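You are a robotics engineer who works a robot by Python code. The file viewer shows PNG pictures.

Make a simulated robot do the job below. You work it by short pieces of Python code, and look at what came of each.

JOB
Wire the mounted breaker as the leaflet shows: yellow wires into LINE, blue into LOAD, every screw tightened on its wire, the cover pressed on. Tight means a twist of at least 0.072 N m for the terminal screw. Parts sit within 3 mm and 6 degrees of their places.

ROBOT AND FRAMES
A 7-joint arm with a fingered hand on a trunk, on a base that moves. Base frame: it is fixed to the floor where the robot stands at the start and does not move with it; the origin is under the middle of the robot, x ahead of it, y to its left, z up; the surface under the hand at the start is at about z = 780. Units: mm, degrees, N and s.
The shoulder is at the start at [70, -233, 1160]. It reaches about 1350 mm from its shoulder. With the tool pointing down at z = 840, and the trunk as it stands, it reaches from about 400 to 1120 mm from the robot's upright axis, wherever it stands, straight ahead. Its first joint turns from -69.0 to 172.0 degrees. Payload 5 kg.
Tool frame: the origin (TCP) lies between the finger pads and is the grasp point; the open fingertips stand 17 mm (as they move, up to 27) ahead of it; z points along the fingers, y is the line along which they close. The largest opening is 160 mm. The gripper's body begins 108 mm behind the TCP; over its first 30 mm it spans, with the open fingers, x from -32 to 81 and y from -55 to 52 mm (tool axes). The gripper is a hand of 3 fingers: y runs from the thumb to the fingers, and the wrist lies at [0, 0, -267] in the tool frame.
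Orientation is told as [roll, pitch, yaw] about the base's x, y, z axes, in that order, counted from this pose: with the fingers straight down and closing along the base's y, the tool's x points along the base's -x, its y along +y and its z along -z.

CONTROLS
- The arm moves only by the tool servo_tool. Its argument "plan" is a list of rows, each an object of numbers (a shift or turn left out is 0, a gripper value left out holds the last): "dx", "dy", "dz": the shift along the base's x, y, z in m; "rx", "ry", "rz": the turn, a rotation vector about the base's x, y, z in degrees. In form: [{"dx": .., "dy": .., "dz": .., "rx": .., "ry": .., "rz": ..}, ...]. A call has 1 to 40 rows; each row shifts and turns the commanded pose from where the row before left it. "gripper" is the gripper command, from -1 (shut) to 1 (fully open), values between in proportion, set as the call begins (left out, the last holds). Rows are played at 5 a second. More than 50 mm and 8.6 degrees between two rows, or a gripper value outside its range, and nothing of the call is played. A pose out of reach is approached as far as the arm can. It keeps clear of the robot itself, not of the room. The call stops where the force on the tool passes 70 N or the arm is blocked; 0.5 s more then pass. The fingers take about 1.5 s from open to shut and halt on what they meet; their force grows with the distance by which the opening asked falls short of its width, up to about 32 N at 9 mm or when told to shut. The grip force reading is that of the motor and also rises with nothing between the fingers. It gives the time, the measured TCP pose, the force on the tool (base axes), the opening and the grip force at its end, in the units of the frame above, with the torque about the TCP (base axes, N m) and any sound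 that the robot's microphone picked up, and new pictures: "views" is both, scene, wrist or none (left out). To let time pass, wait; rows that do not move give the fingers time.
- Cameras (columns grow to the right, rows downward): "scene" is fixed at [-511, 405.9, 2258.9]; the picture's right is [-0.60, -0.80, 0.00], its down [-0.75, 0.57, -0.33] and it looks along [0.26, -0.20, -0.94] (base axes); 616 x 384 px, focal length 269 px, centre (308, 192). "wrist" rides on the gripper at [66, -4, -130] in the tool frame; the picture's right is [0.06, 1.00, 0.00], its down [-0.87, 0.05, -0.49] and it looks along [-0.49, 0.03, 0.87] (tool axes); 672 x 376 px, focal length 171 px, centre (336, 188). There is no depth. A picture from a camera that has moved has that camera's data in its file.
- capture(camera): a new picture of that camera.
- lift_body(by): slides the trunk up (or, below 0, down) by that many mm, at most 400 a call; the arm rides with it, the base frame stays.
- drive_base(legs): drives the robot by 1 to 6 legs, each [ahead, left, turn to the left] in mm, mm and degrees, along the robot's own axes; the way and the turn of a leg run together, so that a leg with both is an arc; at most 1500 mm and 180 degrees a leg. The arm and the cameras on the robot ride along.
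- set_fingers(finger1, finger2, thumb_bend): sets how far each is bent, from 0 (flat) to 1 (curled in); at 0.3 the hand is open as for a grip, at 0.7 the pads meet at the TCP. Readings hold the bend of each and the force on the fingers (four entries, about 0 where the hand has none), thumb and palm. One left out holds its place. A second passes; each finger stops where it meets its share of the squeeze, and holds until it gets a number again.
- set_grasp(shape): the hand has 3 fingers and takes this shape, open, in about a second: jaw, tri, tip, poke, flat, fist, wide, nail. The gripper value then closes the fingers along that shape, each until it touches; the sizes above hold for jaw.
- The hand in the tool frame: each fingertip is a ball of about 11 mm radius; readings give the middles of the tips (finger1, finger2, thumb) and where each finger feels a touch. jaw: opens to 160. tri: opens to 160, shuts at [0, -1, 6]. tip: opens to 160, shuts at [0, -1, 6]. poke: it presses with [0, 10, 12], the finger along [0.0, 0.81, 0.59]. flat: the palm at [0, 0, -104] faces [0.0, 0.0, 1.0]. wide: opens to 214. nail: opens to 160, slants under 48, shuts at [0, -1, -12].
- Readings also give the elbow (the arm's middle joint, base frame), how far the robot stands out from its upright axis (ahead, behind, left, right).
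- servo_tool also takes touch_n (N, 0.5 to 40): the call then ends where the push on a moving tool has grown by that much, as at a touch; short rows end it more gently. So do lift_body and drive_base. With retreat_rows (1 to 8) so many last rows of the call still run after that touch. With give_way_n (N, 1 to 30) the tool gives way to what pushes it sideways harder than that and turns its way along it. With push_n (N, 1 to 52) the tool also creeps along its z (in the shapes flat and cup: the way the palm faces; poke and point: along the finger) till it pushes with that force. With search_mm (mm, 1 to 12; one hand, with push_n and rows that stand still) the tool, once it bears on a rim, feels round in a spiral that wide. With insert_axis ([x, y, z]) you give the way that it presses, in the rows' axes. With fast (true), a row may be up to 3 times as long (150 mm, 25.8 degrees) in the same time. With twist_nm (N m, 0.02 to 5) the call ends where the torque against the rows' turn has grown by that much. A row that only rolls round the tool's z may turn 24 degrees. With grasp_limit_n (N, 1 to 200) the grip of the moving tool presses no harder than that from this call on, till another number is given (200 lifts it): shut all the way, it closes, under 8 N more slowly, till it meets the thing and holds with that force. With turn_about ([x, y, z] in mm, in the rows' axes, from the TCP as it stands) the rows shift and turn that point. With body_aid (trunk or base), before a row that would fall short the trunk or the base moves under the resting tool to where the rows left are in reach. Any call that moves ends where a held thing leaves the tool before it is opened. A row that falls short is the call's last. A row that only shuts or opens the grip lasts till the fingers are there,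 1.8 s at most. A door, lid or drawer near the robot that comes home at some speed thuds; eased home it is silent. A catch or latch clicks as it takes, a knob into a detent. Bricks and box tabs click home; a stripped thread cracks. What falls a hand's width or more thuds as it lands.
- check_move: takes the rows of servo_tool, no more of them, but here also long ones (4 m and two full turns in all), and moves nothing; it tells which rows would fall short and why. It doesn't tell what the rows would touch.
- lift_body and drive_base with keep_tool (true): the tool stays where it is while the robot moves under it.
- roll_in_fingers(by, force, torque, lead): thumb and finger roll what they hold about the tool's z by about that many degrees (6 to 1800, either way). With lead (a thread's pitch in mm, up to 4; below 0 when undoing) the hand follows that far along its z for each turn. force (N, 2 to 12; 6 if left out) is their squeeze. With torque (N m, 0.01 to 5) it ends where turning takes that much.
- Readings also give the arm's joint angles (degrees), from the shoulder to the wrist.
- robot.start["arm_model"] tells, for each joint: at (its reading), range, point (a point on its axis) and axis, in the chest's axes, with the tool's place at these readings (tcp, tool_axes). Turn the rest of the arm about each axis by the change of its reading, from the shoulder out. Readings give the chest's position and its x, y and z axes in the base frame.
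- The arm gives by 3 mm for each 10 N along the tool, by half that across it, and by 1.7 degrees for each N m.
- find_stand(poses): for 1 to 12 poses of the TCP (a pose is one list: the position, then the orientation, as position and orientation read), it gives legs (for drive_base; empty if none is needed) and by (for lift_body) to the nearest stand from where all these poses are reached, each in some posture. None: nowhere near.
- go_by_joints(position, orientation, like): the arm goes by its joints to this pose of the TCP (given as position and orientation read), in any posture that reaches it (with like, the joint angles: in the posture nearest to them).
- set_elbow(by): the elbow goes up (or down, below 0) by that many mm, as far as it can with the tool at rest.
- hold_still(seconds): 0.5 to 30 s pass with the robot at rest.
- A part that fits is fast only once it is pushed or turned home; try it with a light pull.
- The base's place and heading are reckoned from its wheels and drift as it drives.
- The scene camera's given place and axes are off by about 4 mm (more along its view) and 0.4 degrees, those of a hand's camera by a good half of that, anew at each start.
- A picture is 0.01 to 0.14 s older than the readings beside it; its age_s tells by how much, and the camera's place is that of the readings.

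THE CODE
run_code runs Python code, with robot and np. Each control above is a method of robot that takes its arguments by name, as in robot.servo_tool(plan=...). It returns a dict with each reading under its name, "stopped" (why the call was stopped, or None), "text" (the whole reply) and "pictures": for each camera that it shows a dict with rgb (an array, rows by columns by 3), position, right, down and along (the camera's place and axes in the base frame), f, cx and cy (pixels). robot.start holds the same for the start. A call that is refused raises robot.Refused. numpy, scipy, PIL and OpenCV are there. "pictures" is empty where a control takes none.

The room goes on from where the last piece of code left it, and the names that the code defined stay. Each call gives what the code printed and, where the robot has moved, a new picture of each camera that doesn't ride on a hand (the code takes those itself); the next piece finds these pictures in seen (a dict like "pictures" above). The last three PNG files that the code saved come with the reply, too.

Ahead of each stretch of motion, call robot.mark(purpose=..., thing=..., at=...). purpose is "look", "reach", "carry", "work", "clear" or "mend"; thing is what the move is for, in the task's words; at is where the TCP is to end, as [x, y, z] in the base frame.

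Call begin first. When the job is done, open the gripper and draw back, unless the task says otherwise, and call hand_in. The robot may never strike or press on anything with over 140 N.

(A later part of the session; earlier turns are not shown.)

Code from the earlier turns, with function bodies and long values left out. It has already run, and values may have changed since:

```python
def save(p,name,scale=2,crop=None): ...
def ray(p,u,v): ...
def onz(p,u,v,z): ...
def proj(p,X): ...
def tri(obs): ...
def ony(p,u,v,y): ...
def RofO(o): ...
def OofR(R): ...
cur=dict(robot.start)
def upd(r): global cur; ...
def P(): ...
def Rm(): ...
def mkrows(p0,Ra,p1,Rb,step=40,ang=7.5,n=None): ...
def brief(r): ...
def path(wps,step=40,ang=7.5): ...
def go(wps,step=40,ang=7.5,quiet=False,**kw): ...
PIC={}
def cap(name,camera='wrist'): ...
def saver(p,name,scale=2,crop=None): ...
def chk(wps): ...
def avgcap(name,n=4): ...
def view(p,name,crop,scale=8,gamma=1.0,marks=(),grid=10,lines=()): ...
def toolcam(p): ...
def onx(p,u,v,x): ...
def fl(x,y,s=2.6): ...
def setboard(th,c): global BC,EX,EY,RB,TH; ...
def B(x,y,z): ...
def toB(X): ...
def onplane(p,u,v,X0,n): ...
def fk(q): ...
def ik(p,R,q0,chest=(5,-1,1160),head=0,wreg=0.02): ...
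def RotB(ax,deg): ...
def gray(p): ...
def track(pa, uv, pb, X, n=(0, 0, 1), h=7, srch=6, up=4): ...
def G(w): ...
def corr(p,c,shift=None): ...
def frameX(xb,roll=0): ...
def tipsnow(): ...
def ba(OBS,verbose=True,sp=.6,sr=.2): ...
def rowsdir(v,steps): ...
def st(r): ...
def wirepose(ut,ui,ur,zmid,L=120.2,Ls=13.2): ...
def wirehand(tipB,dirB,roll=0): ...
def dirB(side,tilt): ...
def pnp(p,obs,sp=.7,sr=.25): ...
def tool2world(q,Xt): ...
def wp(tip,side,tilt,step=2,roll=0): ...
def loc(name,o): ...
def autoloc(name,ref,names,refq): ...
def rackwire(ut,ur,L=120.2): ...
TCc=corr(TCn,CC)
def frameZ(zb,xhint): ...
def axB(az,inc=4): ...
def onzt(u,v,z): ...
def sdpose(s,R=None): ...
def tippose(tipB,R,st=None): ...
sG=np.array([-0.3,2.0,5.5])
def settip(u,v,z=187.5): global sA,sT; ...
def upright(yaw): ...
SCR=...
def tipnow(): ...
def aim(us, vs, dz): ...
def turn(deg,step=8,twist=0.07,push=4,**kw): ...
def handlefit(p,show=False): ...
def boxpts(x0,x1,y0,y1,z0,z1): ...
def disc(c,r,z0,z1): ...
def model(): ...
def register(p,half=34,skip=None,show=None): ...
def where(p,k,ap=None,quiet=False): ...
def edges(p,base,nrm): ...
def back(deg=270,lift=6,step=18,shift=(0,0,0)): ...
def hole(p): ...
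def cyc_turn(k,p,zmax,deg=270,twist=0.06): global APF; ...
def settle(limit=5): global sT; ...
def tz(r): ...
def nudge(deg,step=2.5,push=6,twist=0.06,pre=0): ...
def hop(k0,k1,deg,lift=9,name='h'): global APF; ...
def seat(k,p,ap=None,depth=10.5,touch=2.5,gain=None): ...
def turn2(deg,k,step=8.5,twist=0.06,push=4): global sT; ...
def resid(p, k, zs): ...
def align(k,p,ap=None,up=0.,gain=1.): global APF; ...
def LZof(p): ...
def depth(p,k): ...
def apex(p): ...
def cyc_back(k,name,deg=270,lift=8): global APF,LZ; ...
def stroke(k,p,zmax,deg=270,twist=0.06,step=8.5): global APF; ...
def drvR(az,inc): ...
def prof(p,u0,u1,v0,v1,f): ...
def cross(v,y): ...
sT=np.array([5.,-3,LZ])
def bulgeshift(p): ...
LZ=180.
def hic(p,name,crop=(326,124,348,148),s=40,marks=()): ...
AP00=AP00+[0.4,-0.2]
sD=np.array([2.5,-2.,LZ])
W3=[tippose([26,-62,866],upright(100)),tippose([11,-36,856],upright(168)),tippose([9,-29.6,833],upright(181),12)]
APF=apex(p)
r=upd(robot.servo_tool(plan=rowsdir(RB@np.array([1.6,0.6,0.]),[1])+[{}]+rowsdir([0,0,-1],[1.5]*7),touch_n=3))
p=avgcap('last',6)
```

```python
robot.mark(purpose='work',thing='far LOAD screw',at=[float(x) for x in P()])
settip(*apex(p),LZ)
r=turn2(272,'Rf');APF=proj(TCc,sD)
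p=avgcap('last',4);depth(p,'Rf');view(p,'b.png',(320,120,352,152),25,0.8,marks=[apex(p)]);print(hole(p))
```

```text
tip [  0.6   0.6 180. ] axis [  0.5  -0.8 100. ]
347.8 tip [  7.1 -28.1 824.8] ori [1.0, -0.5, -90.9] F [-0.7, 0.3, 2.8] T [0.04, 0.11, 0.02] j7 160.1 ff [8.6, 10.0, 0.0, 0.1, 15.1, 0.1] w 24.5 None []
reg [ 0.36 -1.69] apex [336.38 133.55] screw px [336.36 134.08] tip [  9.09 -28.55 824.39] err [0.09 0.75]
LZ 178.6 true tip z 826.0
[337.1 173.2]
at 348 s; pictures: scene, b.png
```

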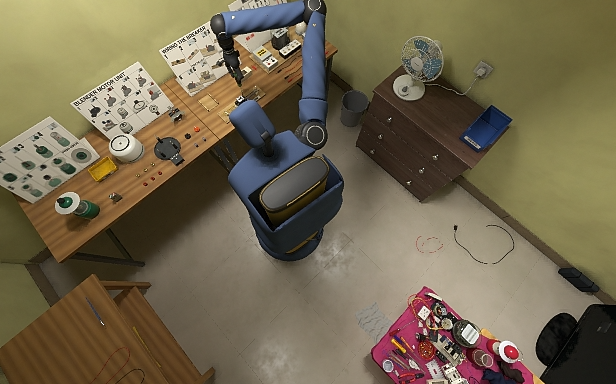

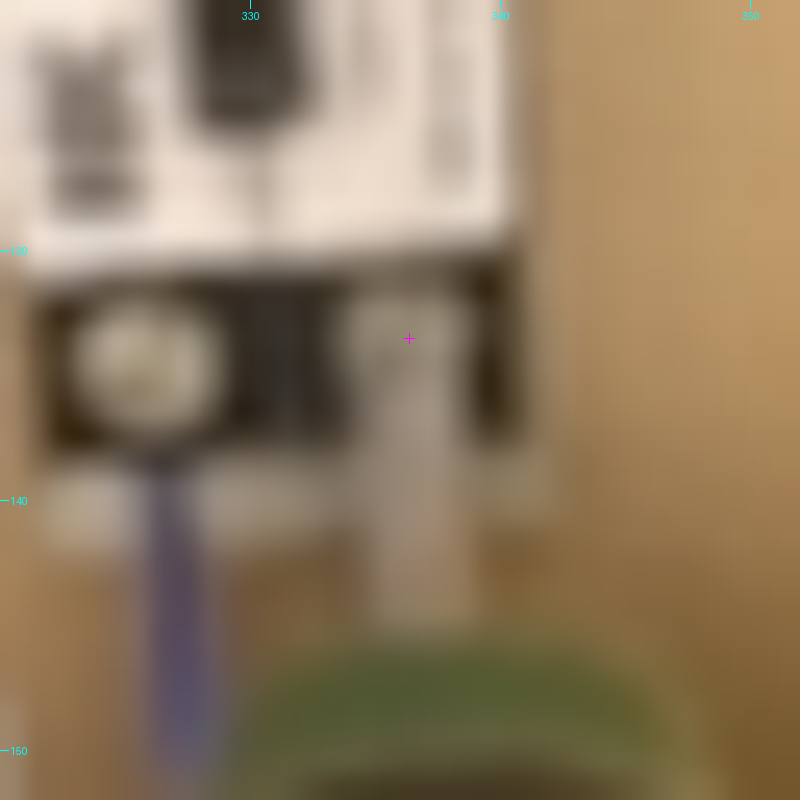

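```python
view(PIC['last'],'c.png',(290,110,390,220),7,0.7)
p=cyc_back('Rf','c5',deg=272)
view(p,'a.png',(320,120,352,152),25,0.8,marks=[apex(p)])
```

```text
351.7 tip [  6.9 -28.  832.4] ori [1.1, -1.1, -178.8] F [-0.4, -0.4, -0.4] T [0.0, -0.02, 0.02] j [135.8, 30.8, -129.3, 110.0, -66.9, 32.0, -109.5] ff [8.0, 9.9, 0.1, 0.1, 14.5, 0.0] None
tip [  0.9  -0.4 180.5] axis [  0.7  -1.4 100. ]
reg [-0.29 -0.12] apex [336.72 135.42] screw px [335.54 132.32] tip [  4.98 -31.12 831.75] err [-4.02 -1.82]
hole [340.3 172.3] w 24.5
at 352 s; pictures: scene, c.png, a.png
```

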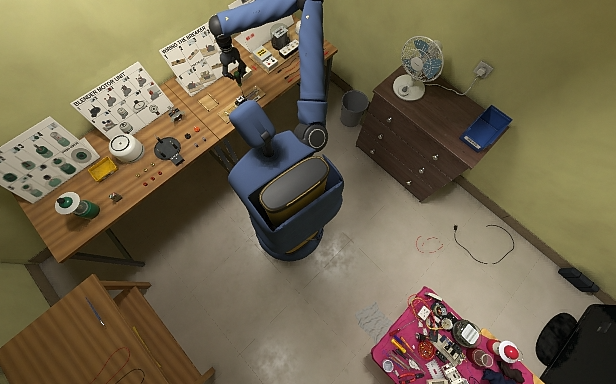

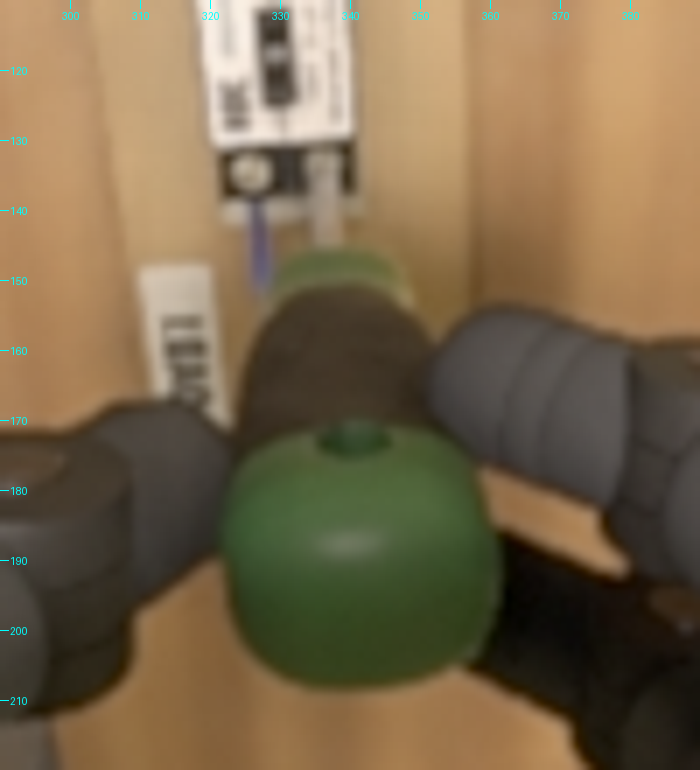

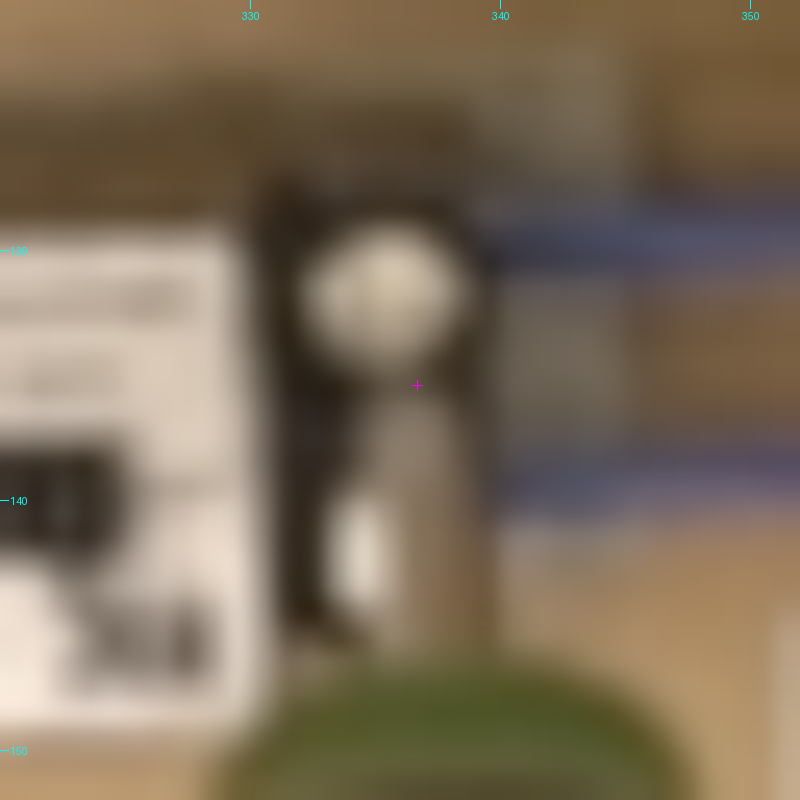

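```python
DL=3.0   # the tip reaches this much farther than the hang hole suggests (from the pick-up pose)
def LZof(p):
    h=hole(p)[1];return float(np.clip(187.7-(h-169.0)/0.46,LZ-1.0,LZ+1.5))
def depth(p,k):
    X,_=where(p,k);L=LZof(p);z=(tipnow()[2]+X[2])/2-(L-sT[2])-DL;print('LZ',round(L,1),'true tip z',round(z,1));return z
sD=np.array([1.0,-0.5,LZ])
def stroke(k,p,zmax,deg=270,twist=0.06,step=8.5):
    global APF
    X,_=where(p,k,quiet=True)
    for i in range(2):
        if np.linalg.norm((X-SCR[k])[:2])>1.4: p,X=align(k,p,gain=0.9)
    r=seat(k,p,depth=12)
    p=avgcap('last',4);z=depth(p,k);view(p,'c.png',(320,120,352,152),20,0.8,marks=[apex(p)])
    if z<zmax:
        settip(*apex(p),LZ)
        r=turn2(deg,k,twist=twist,step=step);APF=proj(TCc,sD)
        p=avgcap('last',4);depth(p,k)
    else: print('NOT SEATED',z)
    view(p,'b.png',(320,120,352,152),20,0.8,marks=[apex(p)]);print('hole',hole(p));return r
def align(k,p,ap=None,up=0.,gain=1.):
    global APF
    X,_=where(p,k,ap,quiet=True);e=RB@np.r_[gain*(SCR[k]-X)[:2],0]
    rows=(rowsdir([0,0,1],[up]) if up else [])+rowsdir(e,[1])+[{}]
    r=upd(robot.servo_tool(plan=rows));print(tipnow(),r['force'])
    p=avgcap('h2',6);X,_=where(p,k);APF=apex(p);settip(*APF,LZ);view(p,'a.png',(320,120,352,152),20,0.8,marks=[APF]);return p,X
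r=stroke('Rf',p,823.2,deg=272)
```

```text
[  8.  -27.6 831.6] [-0.3, -0.1, -0.2]
reg [-0.09 -0.92] apex [336.88 135.34] screw px [336.58 133.92] tip [  7.69 -29.64 830.31] err [-1.31 -0.34]
tip [  1.   -0.1 180.5] axis [  0.8  -1.2 100. ]
reg [-0.09 -0.92] apex [336.88 135.34] screw px [336.58 133.92] tip [  7.69 -29.64 830.31] err [-1.31 -0.34]
354.4 tip [  8.2 -28.1 824.2] F [-1.0, 0.4, -1.1] T [-0.02, -0.03, 0.0] stopped in row 8: the force on the tool changed by as much as was asked; the commanded pose now lies on the row's line, as far along as the tool got
reg [-0.62 -0.16] apex [337.04 135.31] screw px [336.7  135.42] tip [  9.14 -29.91 825.1 ] err [ 0.14 -0.61]
LZ 180.3 true tip z 821.8
tip [  1.1   0.2 180.5] axis [  0.8  -1.1 100. ]
361.2 tip [  8.6 -26.3 822.7] ori [1.3, -0.5, -91.1] F [-0.2, -0.2, 3.0] T [-0.02, 0.04, 0.01] j7 160.8 ff [8.7, 10.5, 0.0, 0.1, 15.6, 0.0] w 24.6 None []
reg [ 1.06 -0.2 ] apex [336.49 136.  ] screw px [336.51 136.65] tip [  9.04 -28.76 822.73] err [0.04 0.54]
LZ 180.8 true tip z 819.4
hole [341.5 172.2]
at 361 s; pictures: scene, a.png, c.png, b.png
```

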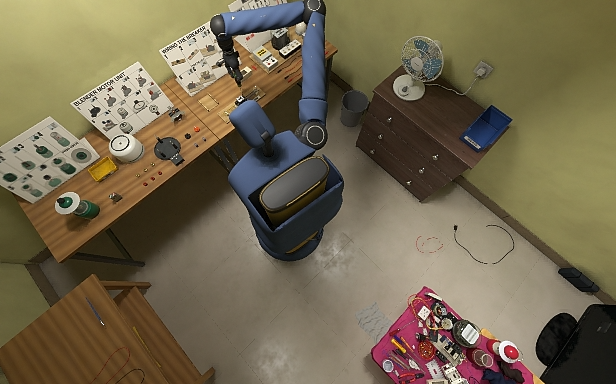

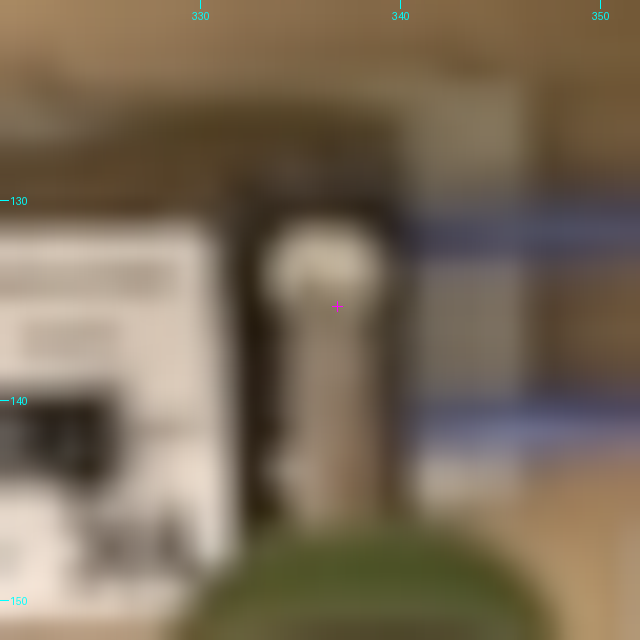

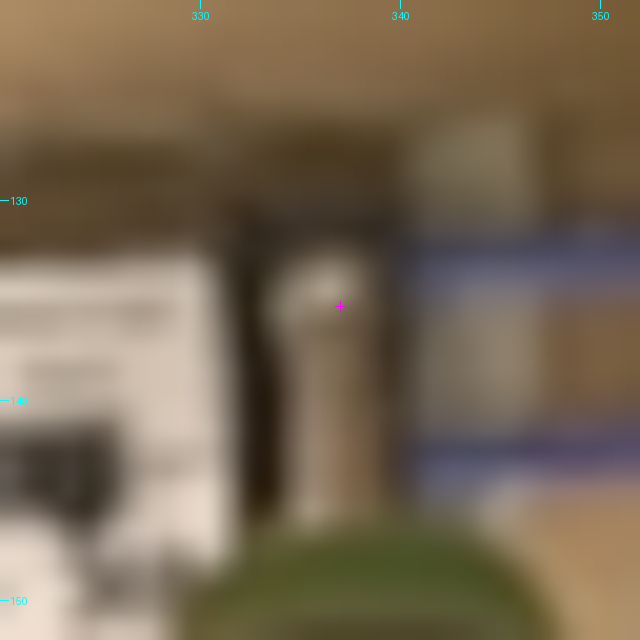

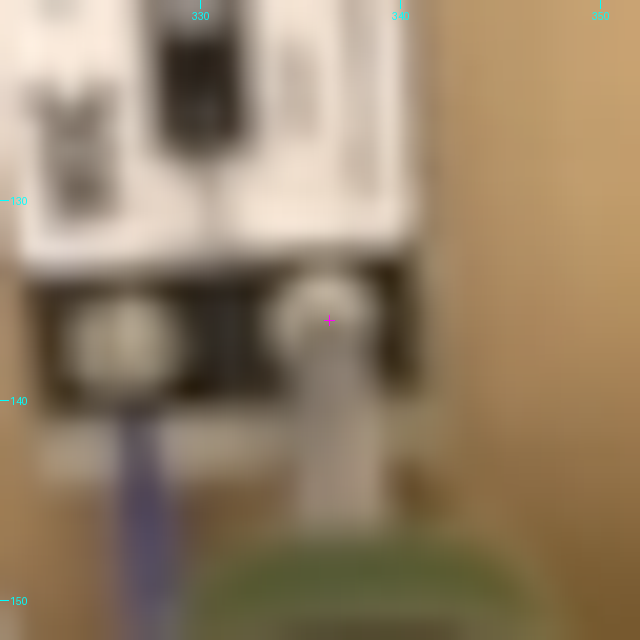

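```python
def cyc_back(k,name,deg=272,lift=7):
    global APF,LZ
    X,_=where(PIC['last'],k,APF,quiet=True)
    r=back(deg=deg,lift=lift,shift=RB@np.r_[0.8*(SCR[k]-X)[:2],0])
    p=avgcap(name,6);LZ=LZof(p);sD[2]=LZ;APF=apex(p);settip(*APF,LZ);where(p,k);print('hole',hole(p),'w',r['grip_width']);view(p,'a.png',(320,120,352,152),20,0.8,marks=[APF]);return p
p=cyc_back('Rf','c6')
r=stroke('Rf',p,822.6,deg=272)
```

```text
365.2 tip [  7.6 -27.7 828.6] ori [1.3, -1.1, -179.0] F [-0.7, -0.3, -0.6] T [-0.01, 0.02, 0.01] j [135.6, 30.3, -129.3, 109.6, -66.8, 32.1, -109.3] ff [8.4, 10.0, 0.1, 0.0, 14.8, 0.1] None
tip [  0.4   0.1 180.9] axis [  0.4  -1.1 100. ]
reg [0.55 0.16] apex [337.   135.63] screw px [337.42 134.2 ] tip [  7.29 -28.43 828.35] err [-1.71  0.87]
hole [340.5 172.1] w 24.5
[  7.9 -26.2 828.6] [-0.1, 0.2, -0.7]
reg [0.17 0.13] apex [336.96 135.65] screw px [337.11 134.49] tip [  8.07 -28.88 829.95] err [-0.93  0.42]
tip [  0.4   0.1 180.9] axis [  0.4  -1.1 100. ]
reg [0.17 0.13] apex [336.96 135.65] screw px [337.11 134.49] tip [  8.07 -28.88 829.95] err [-0.93  0.42]
367.6 tip [  9.1 -28.3 823.4] F [-0.4, 0.4, -0.9] T [-0.03, 0.01, 0.01] stopped in row 7: the force on the tool changed by as much as was asked; the commanded pose now lies on the row's line, as far along as the tool got
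reg [ 0.29 -0.11] apex [336.55 135.73] screw px [336.55 135.99] tip [  9.07 -29.33 823.71] err [ 0.07 -0.03]
LZ 180.9 true tip z 820.6
tip [  0.2  -0.7 180.9] axis [  0.3  -1.5 100. ]
374.4 tip [  9.8 -27.  821.8] ori [1.1, -0.8, -91.0] F [0.1, 0.7, 2.4] T [-0.01, 0.03, 0.03] j7 160.6 ff [9.0, 9.9, 0.0, 0.1, 15.3, 0.0] w 24.5 None []
reg [-0.02 -0.38] apex [336.51 135.68] screw px [336.22 136.15] tip [  9.58 -29.11 822.91] err [0.58 0.19]
LZ 181.4 true tip z 818.9
hole [345.6 171.9]
at 374 s; pictures: scene, a.png, c.png, b.png
```

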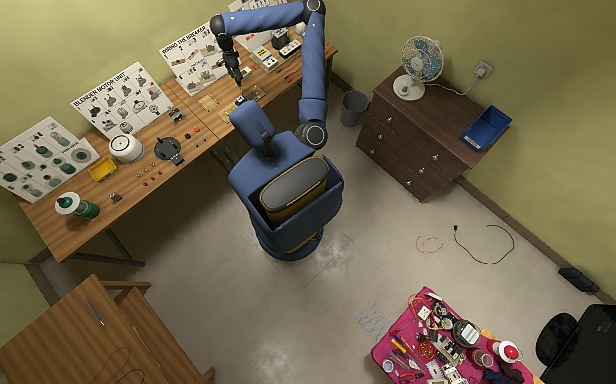

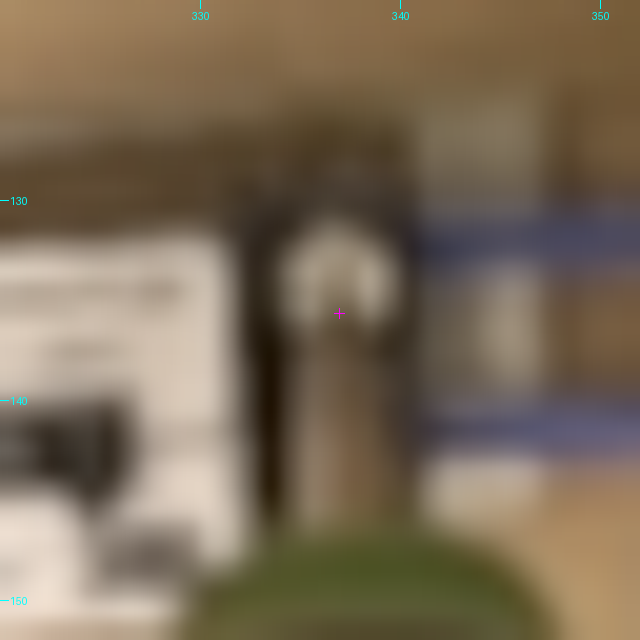

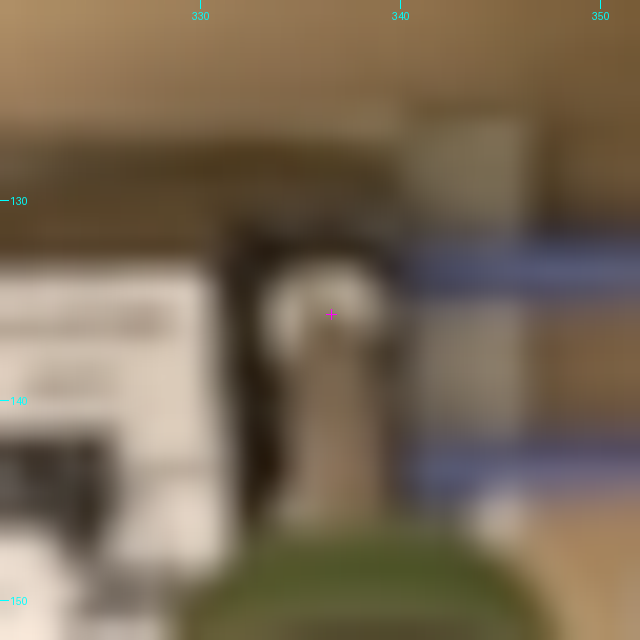

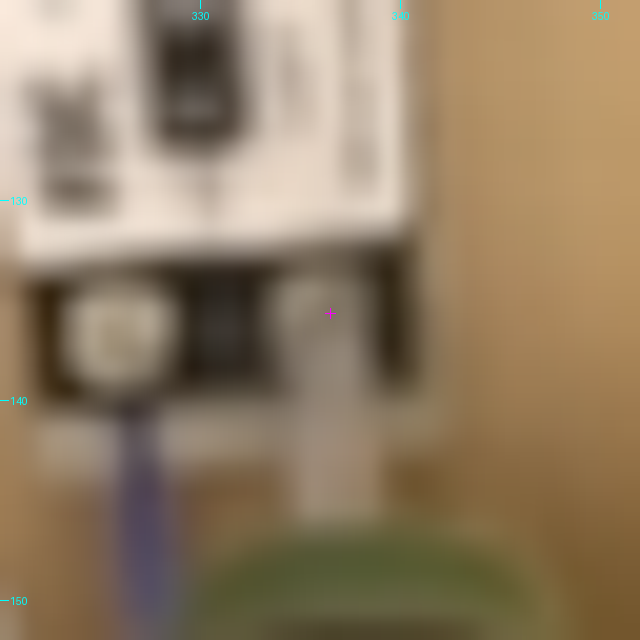

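```python
def cyc_back(k,name,deg=272,lift=7,ff=(1.2,0)):
    global APF,LZ
    X,_=where(PIC['last'],k,APF,quiet=True)
    r=back(deg=deg,lift=lift,shift=RB@np.r_[0.8*(SCR[k]-X)[:2]+ff,0])
    p=avgcap(name,6);LZ=LZof(p);sD[2]=LZ;APF=apex(p);settip(*APF,LZ);where(p,k);print('hole',hole(p),'w',r['grip_width']);view(p,'a.png',(320,120,352,152),20,0.8,marks=[APF]);return p
sD[:2]=[0.5,-0.2];APF=proj(TCc,sD);sT=sD.copy()
p=cyc_back('Rf','c7')
r=stroke('Rf',p,822.0,deg=272,step=7,twist=0.07)
```

```text
378.5 tip [  9.3 -29.1 828.8] ori [1.2, -1.0, -179.1] F [-0.4, 0.1, -0.7] T [-0.01, 0.0, -0.01] j [135.9, 30.2, -129.9, 109.5, -66.2, 32.2, -109.3] ff [9.3, 8.7, 0.0, 0.0, 14.4, 0.1] None
tip [  4.4  -0.2 180.1] axis [  2.7  -1.3 100. ]
reg [ 0.66 -1.03] apex [336.95 133.43] screw px [337.03 134.73] tip [ 11.95 -29.22 828.02] err [2.95 0.08]
hole [340.6 172.5] w 24.5
[  9.7 -29.5 829.3] [-0.2, 0.1, 0.2]
reg [ 1.26 -0.37] apex [336.86 133.29] screw px [336.91 133.71] tip [ 10.66 -29.23 829.24] err [1.66 0.07]
tip [  4.6  -0.4 180.1] axis [  2.8  -1.4 100. ]
[  8.2 -29.  829.8] [-0.6, -1.0, -0.1]
reg [ 0.48 -0.46] apex [337.   133.05] screw px [336.75 133.06] tip [  9.8  -29.71 828.87] err [ 0.8  -0.41]
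tip [  5.1  -0.2 180.1] axis [ 3.1 -1.3 99.9]
reg [ 0.48 -0.46] apex [337.   133.05] screw px [336.75 133.06] tip [  9.8  -29.71 828.87] err [ 0.8  -0.41]
381.6 tip [  9.4 -28.9 823.2] F [0.6, 0.1, 0.5] T [0.01, -0.02, 0.03] stopped in row 8: the force on the tool changed by as much as was asked; the commanded pose now lies on the row's line, as far along as the tool got
reg [-0.26 -1.03] apex [336.72 132.88] screw px [336.66 133.28] tip [  9.09 -29.43 822.53] err [ 0.09 -0.13]
LZ 179.9 true tip z 820.2
tip [  5.3  -0.7 180.1] axis [ 3.2 -1.5 99.9]
389.4 tip [  8.3 -28.2 823.2] ori [1.6, -0.8, -58.0] F [0.1, 0.5, 0.5] T [0.01, -0.07, 0.04] j7 127.8 ff [8.5, 10.7, 0.0, 0.0, 14.8, 0.0] w 24.9 stopped in row 35: the torque grew by the amount asked; the commanded pose is now the measured one []
reg [ 0.7  -0.82] apex [337.14 134.85] screw px [336.63 135.66] tip [  9.33 -27.88 823.85] err [0.33 1.42]
LZ 180.1 true tip z 820.6
hole [342.1 172.5]
at 389 s; pictures: scene, a.png, c.png, b.png
```

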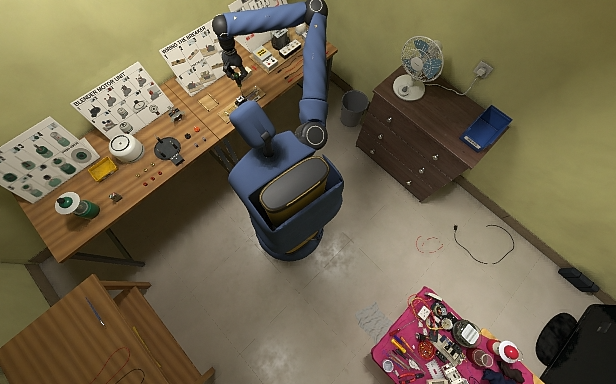

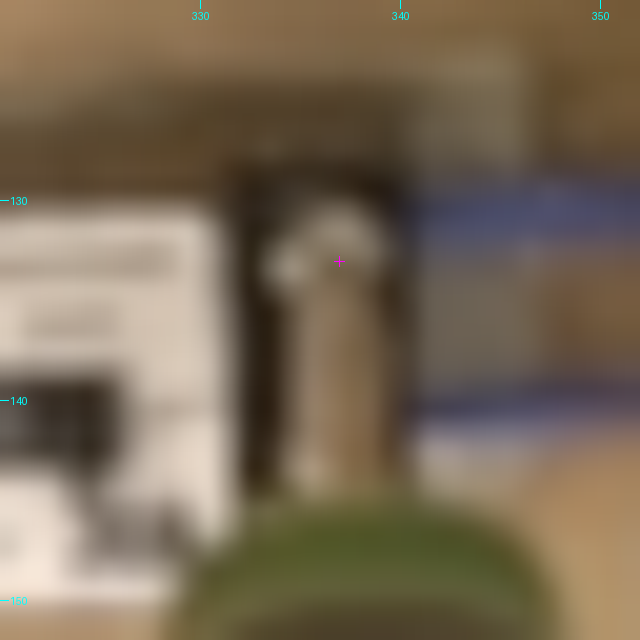

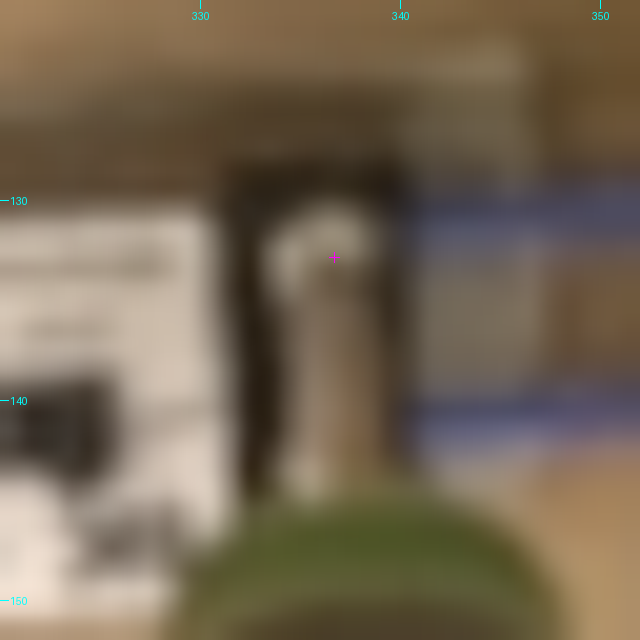

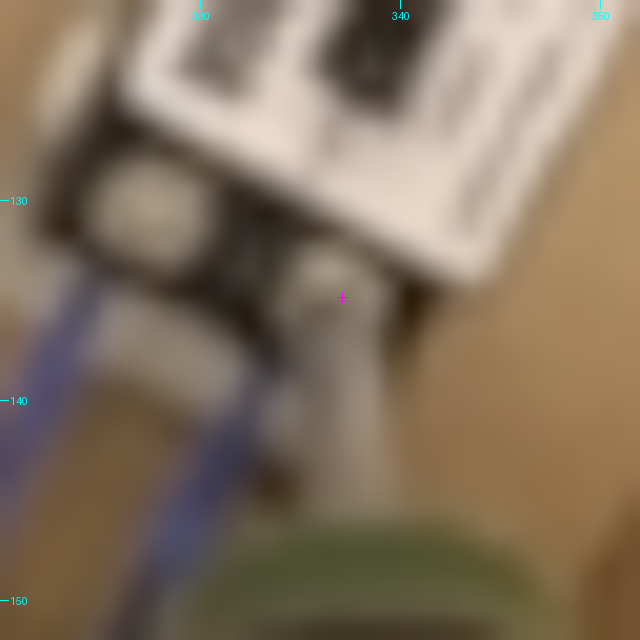

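```python
r=nudge(3.5,step=1.2,push=6,twist=0.09,pre=2);print(r['text'][:200],r['grip_width'],r['finger forces'])
```

```text
390.7 yaw -61.2 z 822.2 F [0.2, 0.7, 4.5] T [0.0, -0.07, 0.11] None []
clock: 390.7
position: [633.4, 21.1, 1002.3]
orientation: [1.4, -0.9, -61.2]
force: [0.2, 0.7, 4.5]
torque: [0.0, -0.07, 0.11]
grip_width: 24.9
gripper_force: 18.0
shape: jaw
bend: [0.65, 0.64, 0.64]
 24.9 [9.1, 10.8, 0.0, 0.0, 15.8, 0.0]
at 391 s; pictures: scene
```

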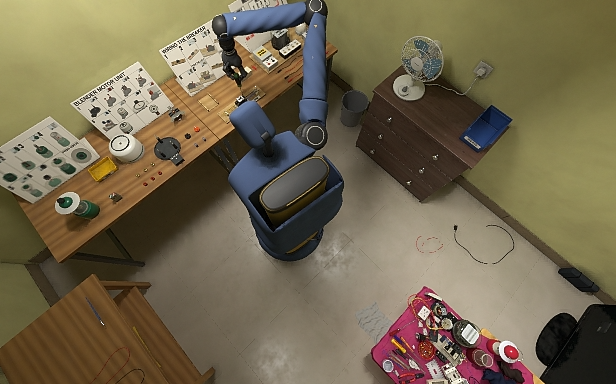

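```python
r=upd(robot.hold_still(seconds=0.5));print(r['text'][:260])
```

```text
clock: 391.2
position: [634.4, 20.7, 1002.5]
orientation: [1.4, -0.9, -61.2]
force: [-0.6, 0.9, 3.8]
mean force: [-0.01, 0.14, 3.26]
torque: [0.02, -0.07, 0.08]
grip_width: 24.9
gripper_force: 18.1
shape: jaw
bend: [0.65, 0.64, 0.64]
finger forces: [9.1, 10.7,
at 391 s; pictures: scene
```

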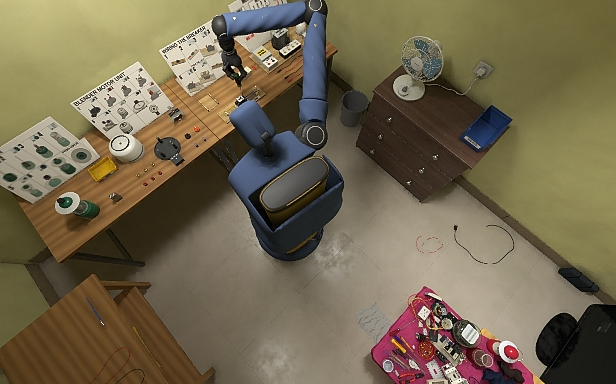

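```python
r=nudge(2.4,step=1.2,push=6,twist=0.09,pre=1);print(r['grip_width'],r['finger forces'])
```

```text
392.2 yaw -63.7 z 822.3 F [0.0, 0.7, 5.8] T [-0.01, -0.03, 0.07] None []
24.9 [9.0, 10.8, 0.0, 0.1, 15.9, 0.0]
at 392 s; pictures: scene
```

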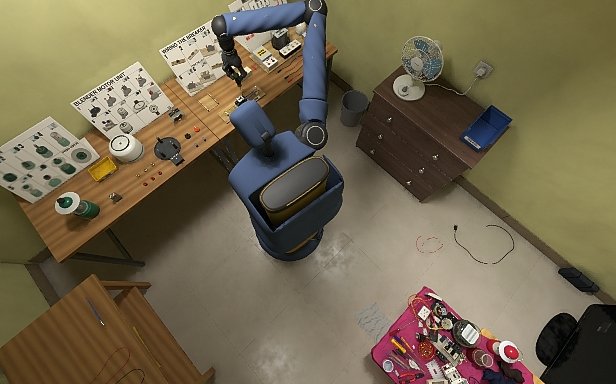

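```python
y0=cur['orientation'][2]
r=nudge(27,step=1.5,push=6,twist=0.035,pre=0);print('turned',y0-r['orientation'][2],r['grip_width'],r['finger forces'])
p=avgcap('last',4);depth(p,'Rf');print(hole(p));view(p,'a.png',(290,110,390,220),7,0.7)
```

```text
396.3 yaw -90.5 z 822.1 F [0.5, 0.3, 6.2] T [-0.02, -0.06, 0.14] None []
turned 26.799999999999997 25.2 [9.3, 11.3, 0.1, 0.0, 16.5, 0.0]
reg [ 1.63 -0.72] apex [336.98 135.05] screw px [336.57 135.96] tip [  9.88 -28.41 822.51] err [0.88 0.89]
LZ 180.1 true tip z 819.3
[337.3 172.5]
at 396 s; pictures: scene, a.png
```

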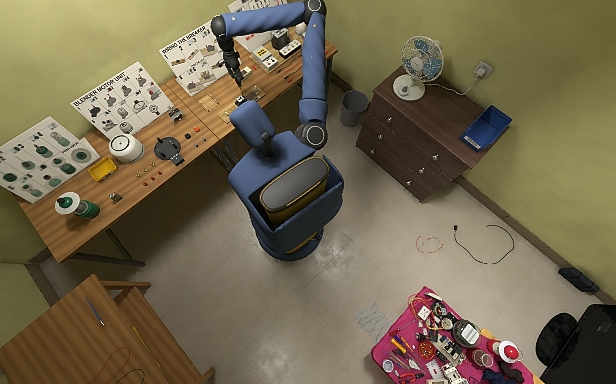

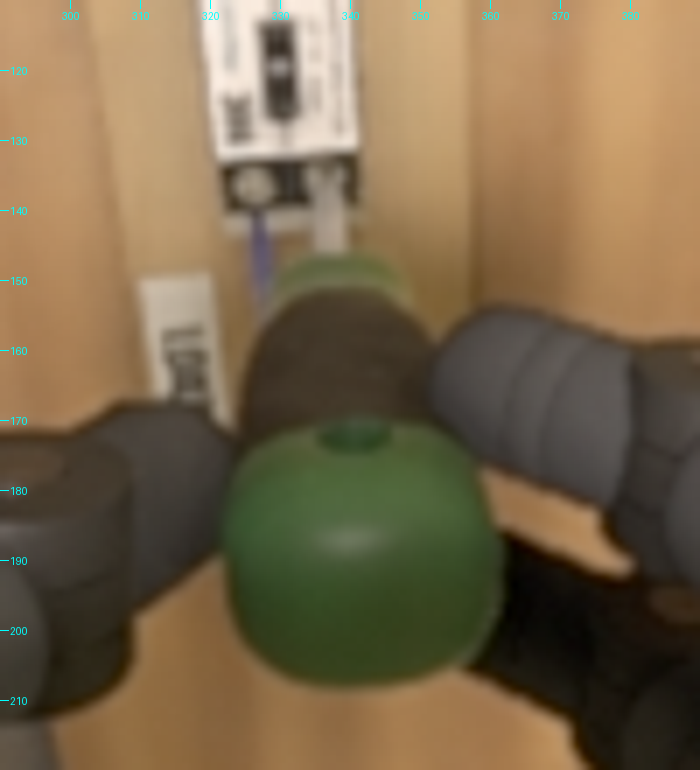

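```python
NM={'Ln':'near LINE screw','Lf':'far LINE screw','Rn':'near LOAD screw','Rf':'far LOAD screw'}
def hop(k0,k1,deg,lift=10,name='h',purpose='reach'):
    global APF,LZ
    sh=RB@np.r_[(np.array(SCR[k1])-SCR[k0])[:2],0]
    robot.mark(purpose=purpose,thing=NM[k1],at=[float(x) for x in P()+sh+[0,0,lift]])
    n=max(3,int(round(deg/18)));s=sh/1000/n
    rows=[dict(dz=lift/3000,rz=1.),dict(dz=lift/3000,rz=.5),dict(dz=lift/3000),{}]+[dict(rz=(deg-1.5)/n,dx=float(s[0]),dy=float(s[1])) for i in range(n)]
    r=upd(robot.servo_tool(plan=rows,turn_about=[float(x) for x in Rm()@sT],fast=True))
    print(r['clock'],'tip',tipnow(),'ori',r['orientation'],'F',r['force'],'T',r['torque'],'j',r['joint angles'],r["joints allow a turn about the tool's z of"],'ff',r['finger forces'],r['stopped'])
    p=avgcap(name,6);LZ=LZof(p);sD[2]=LZ;APF=apex(p);settip(*APF,LZ);where(p,k1);print('hole',hole(p));view(p,'a.png',(318,118,354,154),20,0.8,marks=[APF]);return p
p=hop('Rf','Rn',277.5)
```

```text
400.6 tip [ -8.7 -25.4 829.3] ori [1.4, -1.1, -173.5] F [-0.6, 0.0, -1.2] T [0.0, -0.03, 0.0] j [136.1, 31.2, -128.5, 112.1, -67.1, 31.5, -113.2] [280.0, -60.0] ff [8.1, 10.9, 0.1, 0.0, 14.8, 0.0] None
tip [  1.5  -1.3 181.1] axis [  1.   -1.9 100. ]
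reg [-0.4  -0.23] apex [336.26 134.95] screw px [338.  134.8] tip [ -8.32 -25.98 829.81] err [0.68 3.32]
hole [341.1 172. ]
at 401 s; pictures: scene, a.png
```

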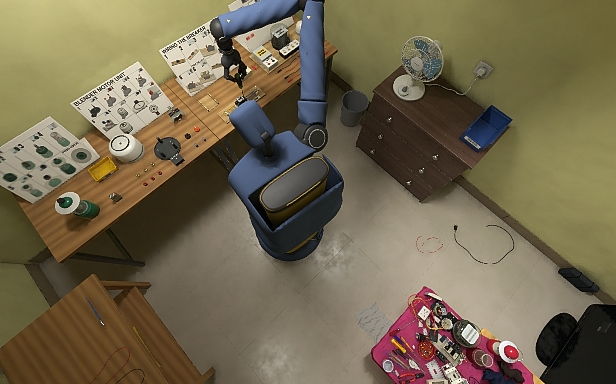

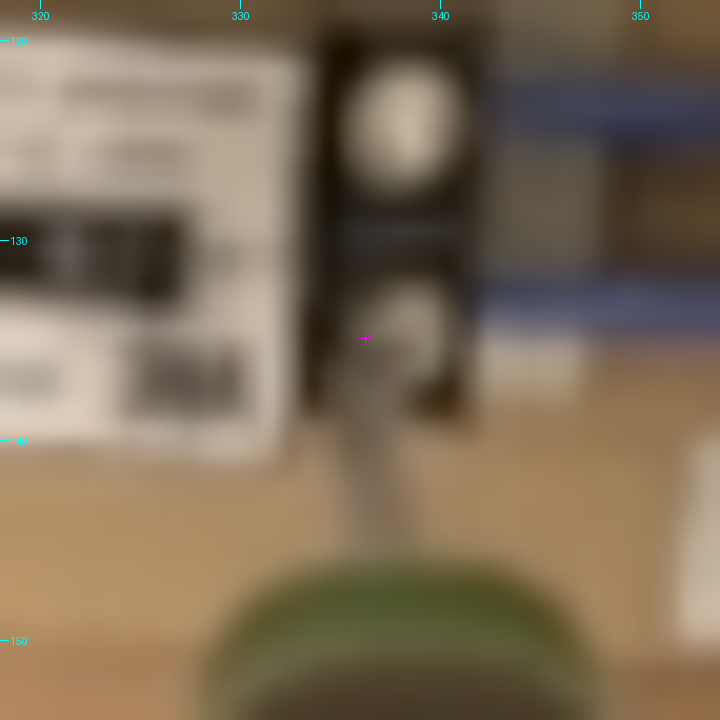

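```python
p,X=align('Rn',p,up=1.5,gain=0.9)
sD[:2]=[1.2,-0.8]
robot.mark(purpose='work',thing='near LOAD screw',at=[float(x) for x in P()-[0,0,6]])
r=stroke('Rn',p,823.8,deg=280)
```

```text
[ -9.1 -28.7 829.2] [0.6, 0.2, -0.3]
reg [-0.07 -0.57] apex [336.14 134.97] screw px [336.57 134.18] tip [ -9.26 -28.44 830.21] err [-0.26  0.86]
tip [  1.5  -1.5 181.1] axis [  1.  -2. 100.]
reg [-0.07 -0.57] apex [336.14 134.97] screw px [336.57 134.18] tip [ -9.26 -28.44 830.21] err [-0.26  0.86]
403.7 tip [ -9.2 -28.5 823.6] F [0.2, 0.1, -1.0] T [0.01, 0.02, 0.0] stopped in row 8: the force on the tool changed by as much as was asked; the commanded pose now lies on the row's line, as far along as the tool got
reg [0.47 0.61] apex [336.02 134.83] screw px [335.95 135.46] tip [ -8.22 -29.42 823.78] err [ 0.78 -0.12]
LZ 181.1 true tip z 820.7
tip [  1.7  -1.7 181.1] axis [  1.1  -2.1 100. ]
410.7 tip [ -8.5 -27.5 823.7] ori [1.1, -0.8, -93.3] F [0.3, 0.5, 4.6] T [-0.03, 0.02, -0.02] j7 164.6 ff [8.7, 11.4, 0.0, 0.0, 15.9, 0.1] w 25.1 None []
reg [1.5  0.25] apex [336.78 135.06] screw px [336.64 136.29] tip [ -8.54 -27.93 822.  ] err [0.46 1.37]
LZ 181.0 true tip z 820.0
hole [338.1 172.1]
at 411 s; pictures: scene, a.png, c.png, b.png
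```

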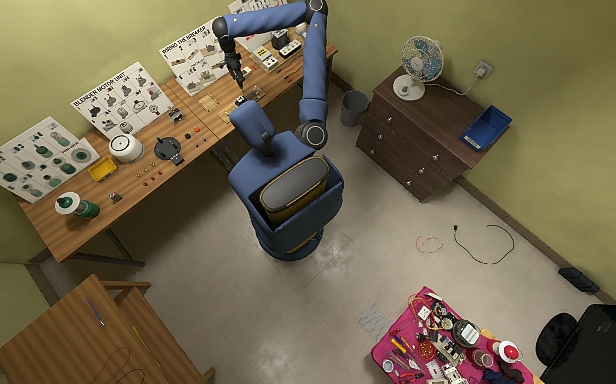

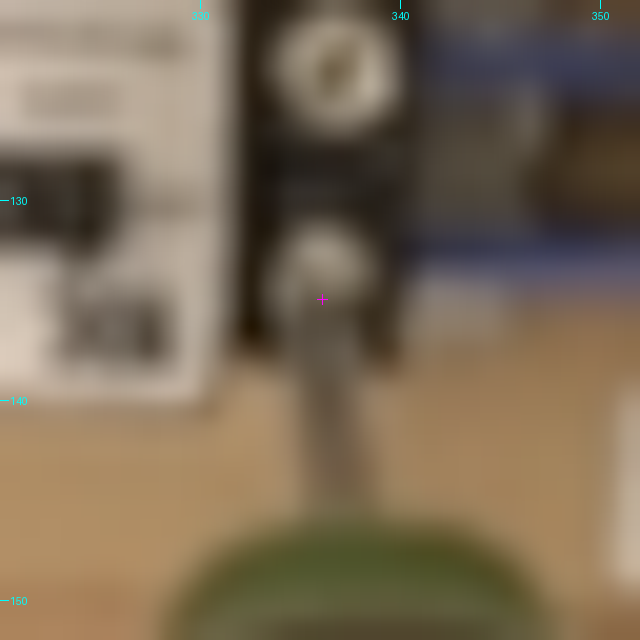

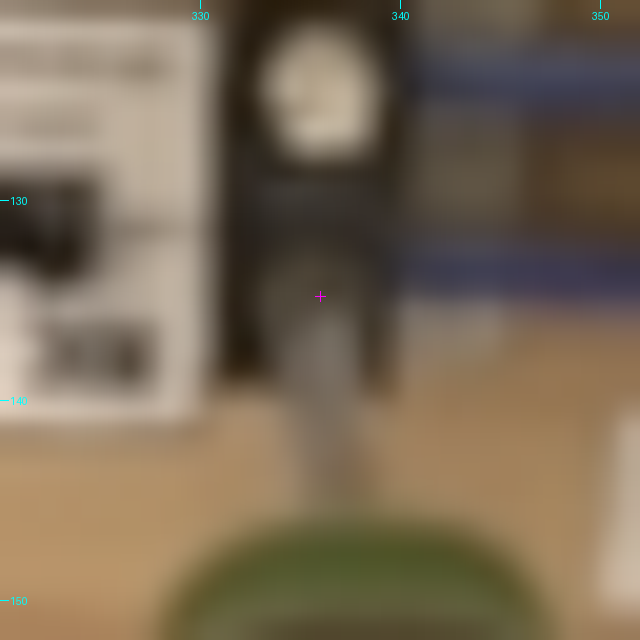

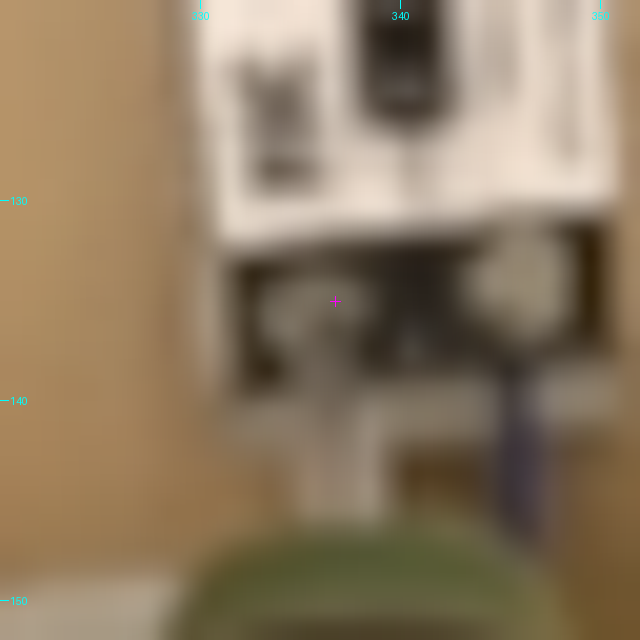

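```python
p=cyc_back('Rn','c8',deg=270,ff=(0,0))
r=stroke('Rn',p,822.3,deg=270)
```

```text
414.7 tip [ -9.5 -30.1 828.2] ori [1.6, -0.8, 176.7] F [0.7, 0.6, -0.3] T [-0.02, 0.0, 0.03] j [135.8, 31.9, -127.9, 112.2, -68.1, 31.1, -103.9] ff [8.2, 11.0, 0.0, 0.0, 15.1, 0.0] None
tip [  1.8  -1.4 181.5] axis [  1.2  -1.9 100. ]
reg [ 0.6  -0.24] apex [336.19 134.73] screw px [335.39 134.35] tip [ -9.21 -30.67 827.96] err [-0.21 -1.37]
hole [341.2 171.9] w 25.2
reg [ 0.6  -0.24] apex [336.19 134.73] screw px [335.39 134.35] tip [ -9.21 -30.67 827.96] err [-0.21 -1.37]
416.6 tip [ -9.  -28.  822.6] F [-0.4, -0.3, 0.6] T [-0.03, -0.03, 0.01] stopped in row 7: the force on the tool changed by as much as was asked; the commanded pose now lies on the row's line, as far along as the tool got
reg [0.28 0.48] apex [336.64 134.4 ] screw px [336.45 135.07] tip [ -8.47 -29.79 822.58] err [ 0.53 -0.49]
LZ 181.2 true tip z 819.9
tip [  2.4  -0.7 181.5] axis [  1.5  -1.5 100. ]
423.5 tip [ -9.9 -28.8 820.6] ori [1.2, -0.8, -93.5] F [-0.6, 0.0, 4.6] T [0.04, -0.02, 0.04] j7 164.7 ff [8.7, 10.9, 0.0, 0.1, 15.6, 0.0] w 25.2 None []
reg [ 0.4  -0.53] apex [337.69 133.4 ] screw px [336.65 135.52] tip [ -6.76 -26.62 821.8 ] err [2.24 2.68]
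LZ 180.5 true tip z 819.2
hole [337.8 172.5]
at 423 s; pictures: scene, a.png, c.png, b.png
```

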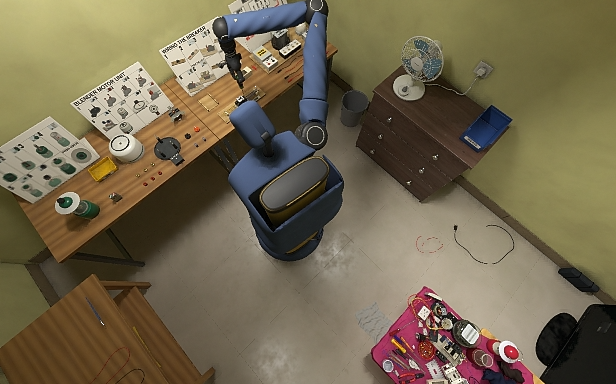

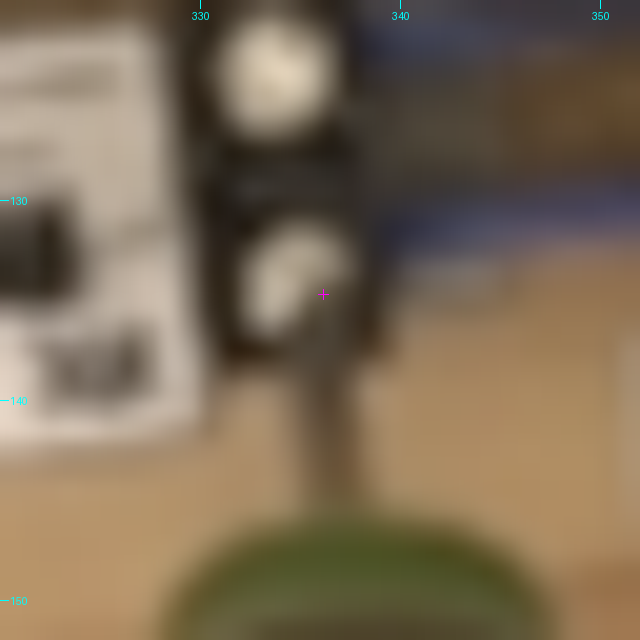

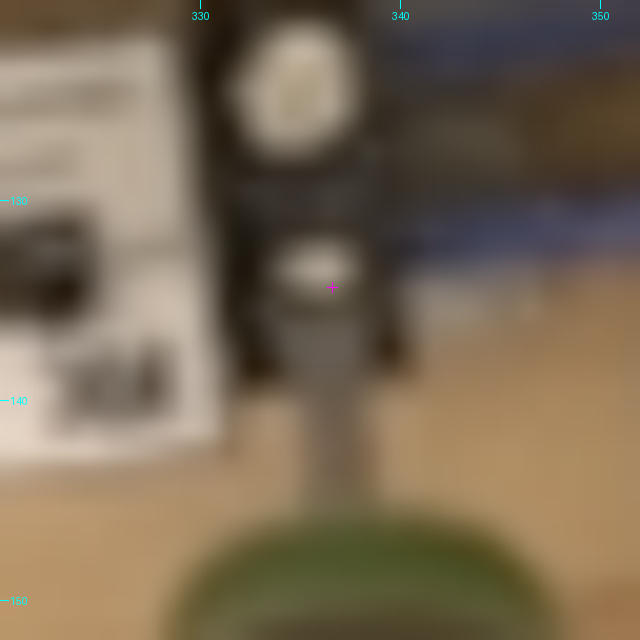

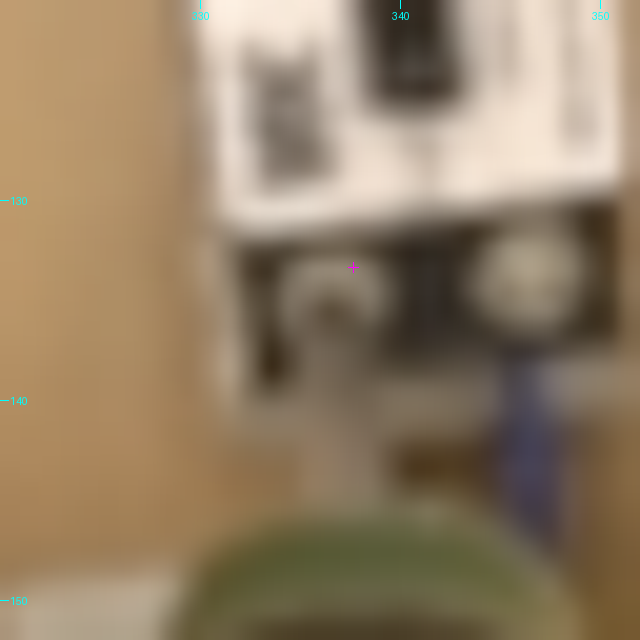

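```python
p=cyc_back('Rn','c9',deg=270,ff=(0,0.5))
r=stroke('Rn',p,821.6,deg=270)
```

```text
427.7 tip [-10.2 -29.5 828. ] ori [1.6, -0.8, 176.8] F [-0.3, -0.8, -1.2] T [0.01, -0.04, -0.02] j [135.4, 32.2, -127.2, 112.2, -68.7, 30.9, -104.0] ff [8.1, 10.6, 0.0, 0.1, 14.6, 0.0] None
tip [  0.5  -0.2 182.3] axis [  0.4  -1.2 100. ]
reg [-0.33  0.78] apex [336.81 135.43] screw px [335.4  134.17] tip [-11.06 -31.57 827.03] err [-2.06 -2.27]
hole [341.2 171.5] w 25.2
[ -9.  -28.  826.5] [0.3, 0.6, -1.1]
reg [-0.36 -0.6 ] apex [336.84 135.5 ] screw px [337.17 134.87] tip [ -9.77 -28.57 826.24] err [-0.77  0.73]
tip [  0.4  -0.2 182.3] axis [  0.4  -1.2 100. ]
reg [-0.36 -0.6 ] apex [336.84 135.5 ] screw px [337.17 134.87] tip [ -9.77 -28.57 826.24] err [-0.77  0.73]
430.3 tip [ -8.6 -28.1 821.6] F [0.4, -0.4, -0.4] T [0.02, -0.05, 0.03] stopped in row 7: the force on the tool changed by as much as was asked; the commanded pose now lies on the row's line, as far along as the tool got
reg [0.25 0.04] apex [337.05 135.3 ] screw px [337.01 136.04] tip [ -8.73 -29.52 821.01] err [ 0.27 -0.22]
LZ 182.4 true tip z 818.2
tip [  0.7   0.2 182.3] axis [  0.6  -1.  100. ]
437.3 tip [ -8.2 -27.9 821.1] ori [1.7, -0.7, -93.7] F [-0.3, 0.1, 2.6] T [0.03, -0.05, 0.02] j7 165.5 ff [9.0, 10.6, 0.1, 0.1, 15.7, 0.1] w 25.6 None []
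reg [ 0.79 -1.18] apex [337.38 134.08] screw px [336.66 135.1 ] tip [ -7.55 -28.75 820.62] err [1.45 0.55]
LZ 183.8 true tip z 816.4
hole [338.5 169.5]
at 437 s; pictures: scene, a.png, c.png, b.png
```

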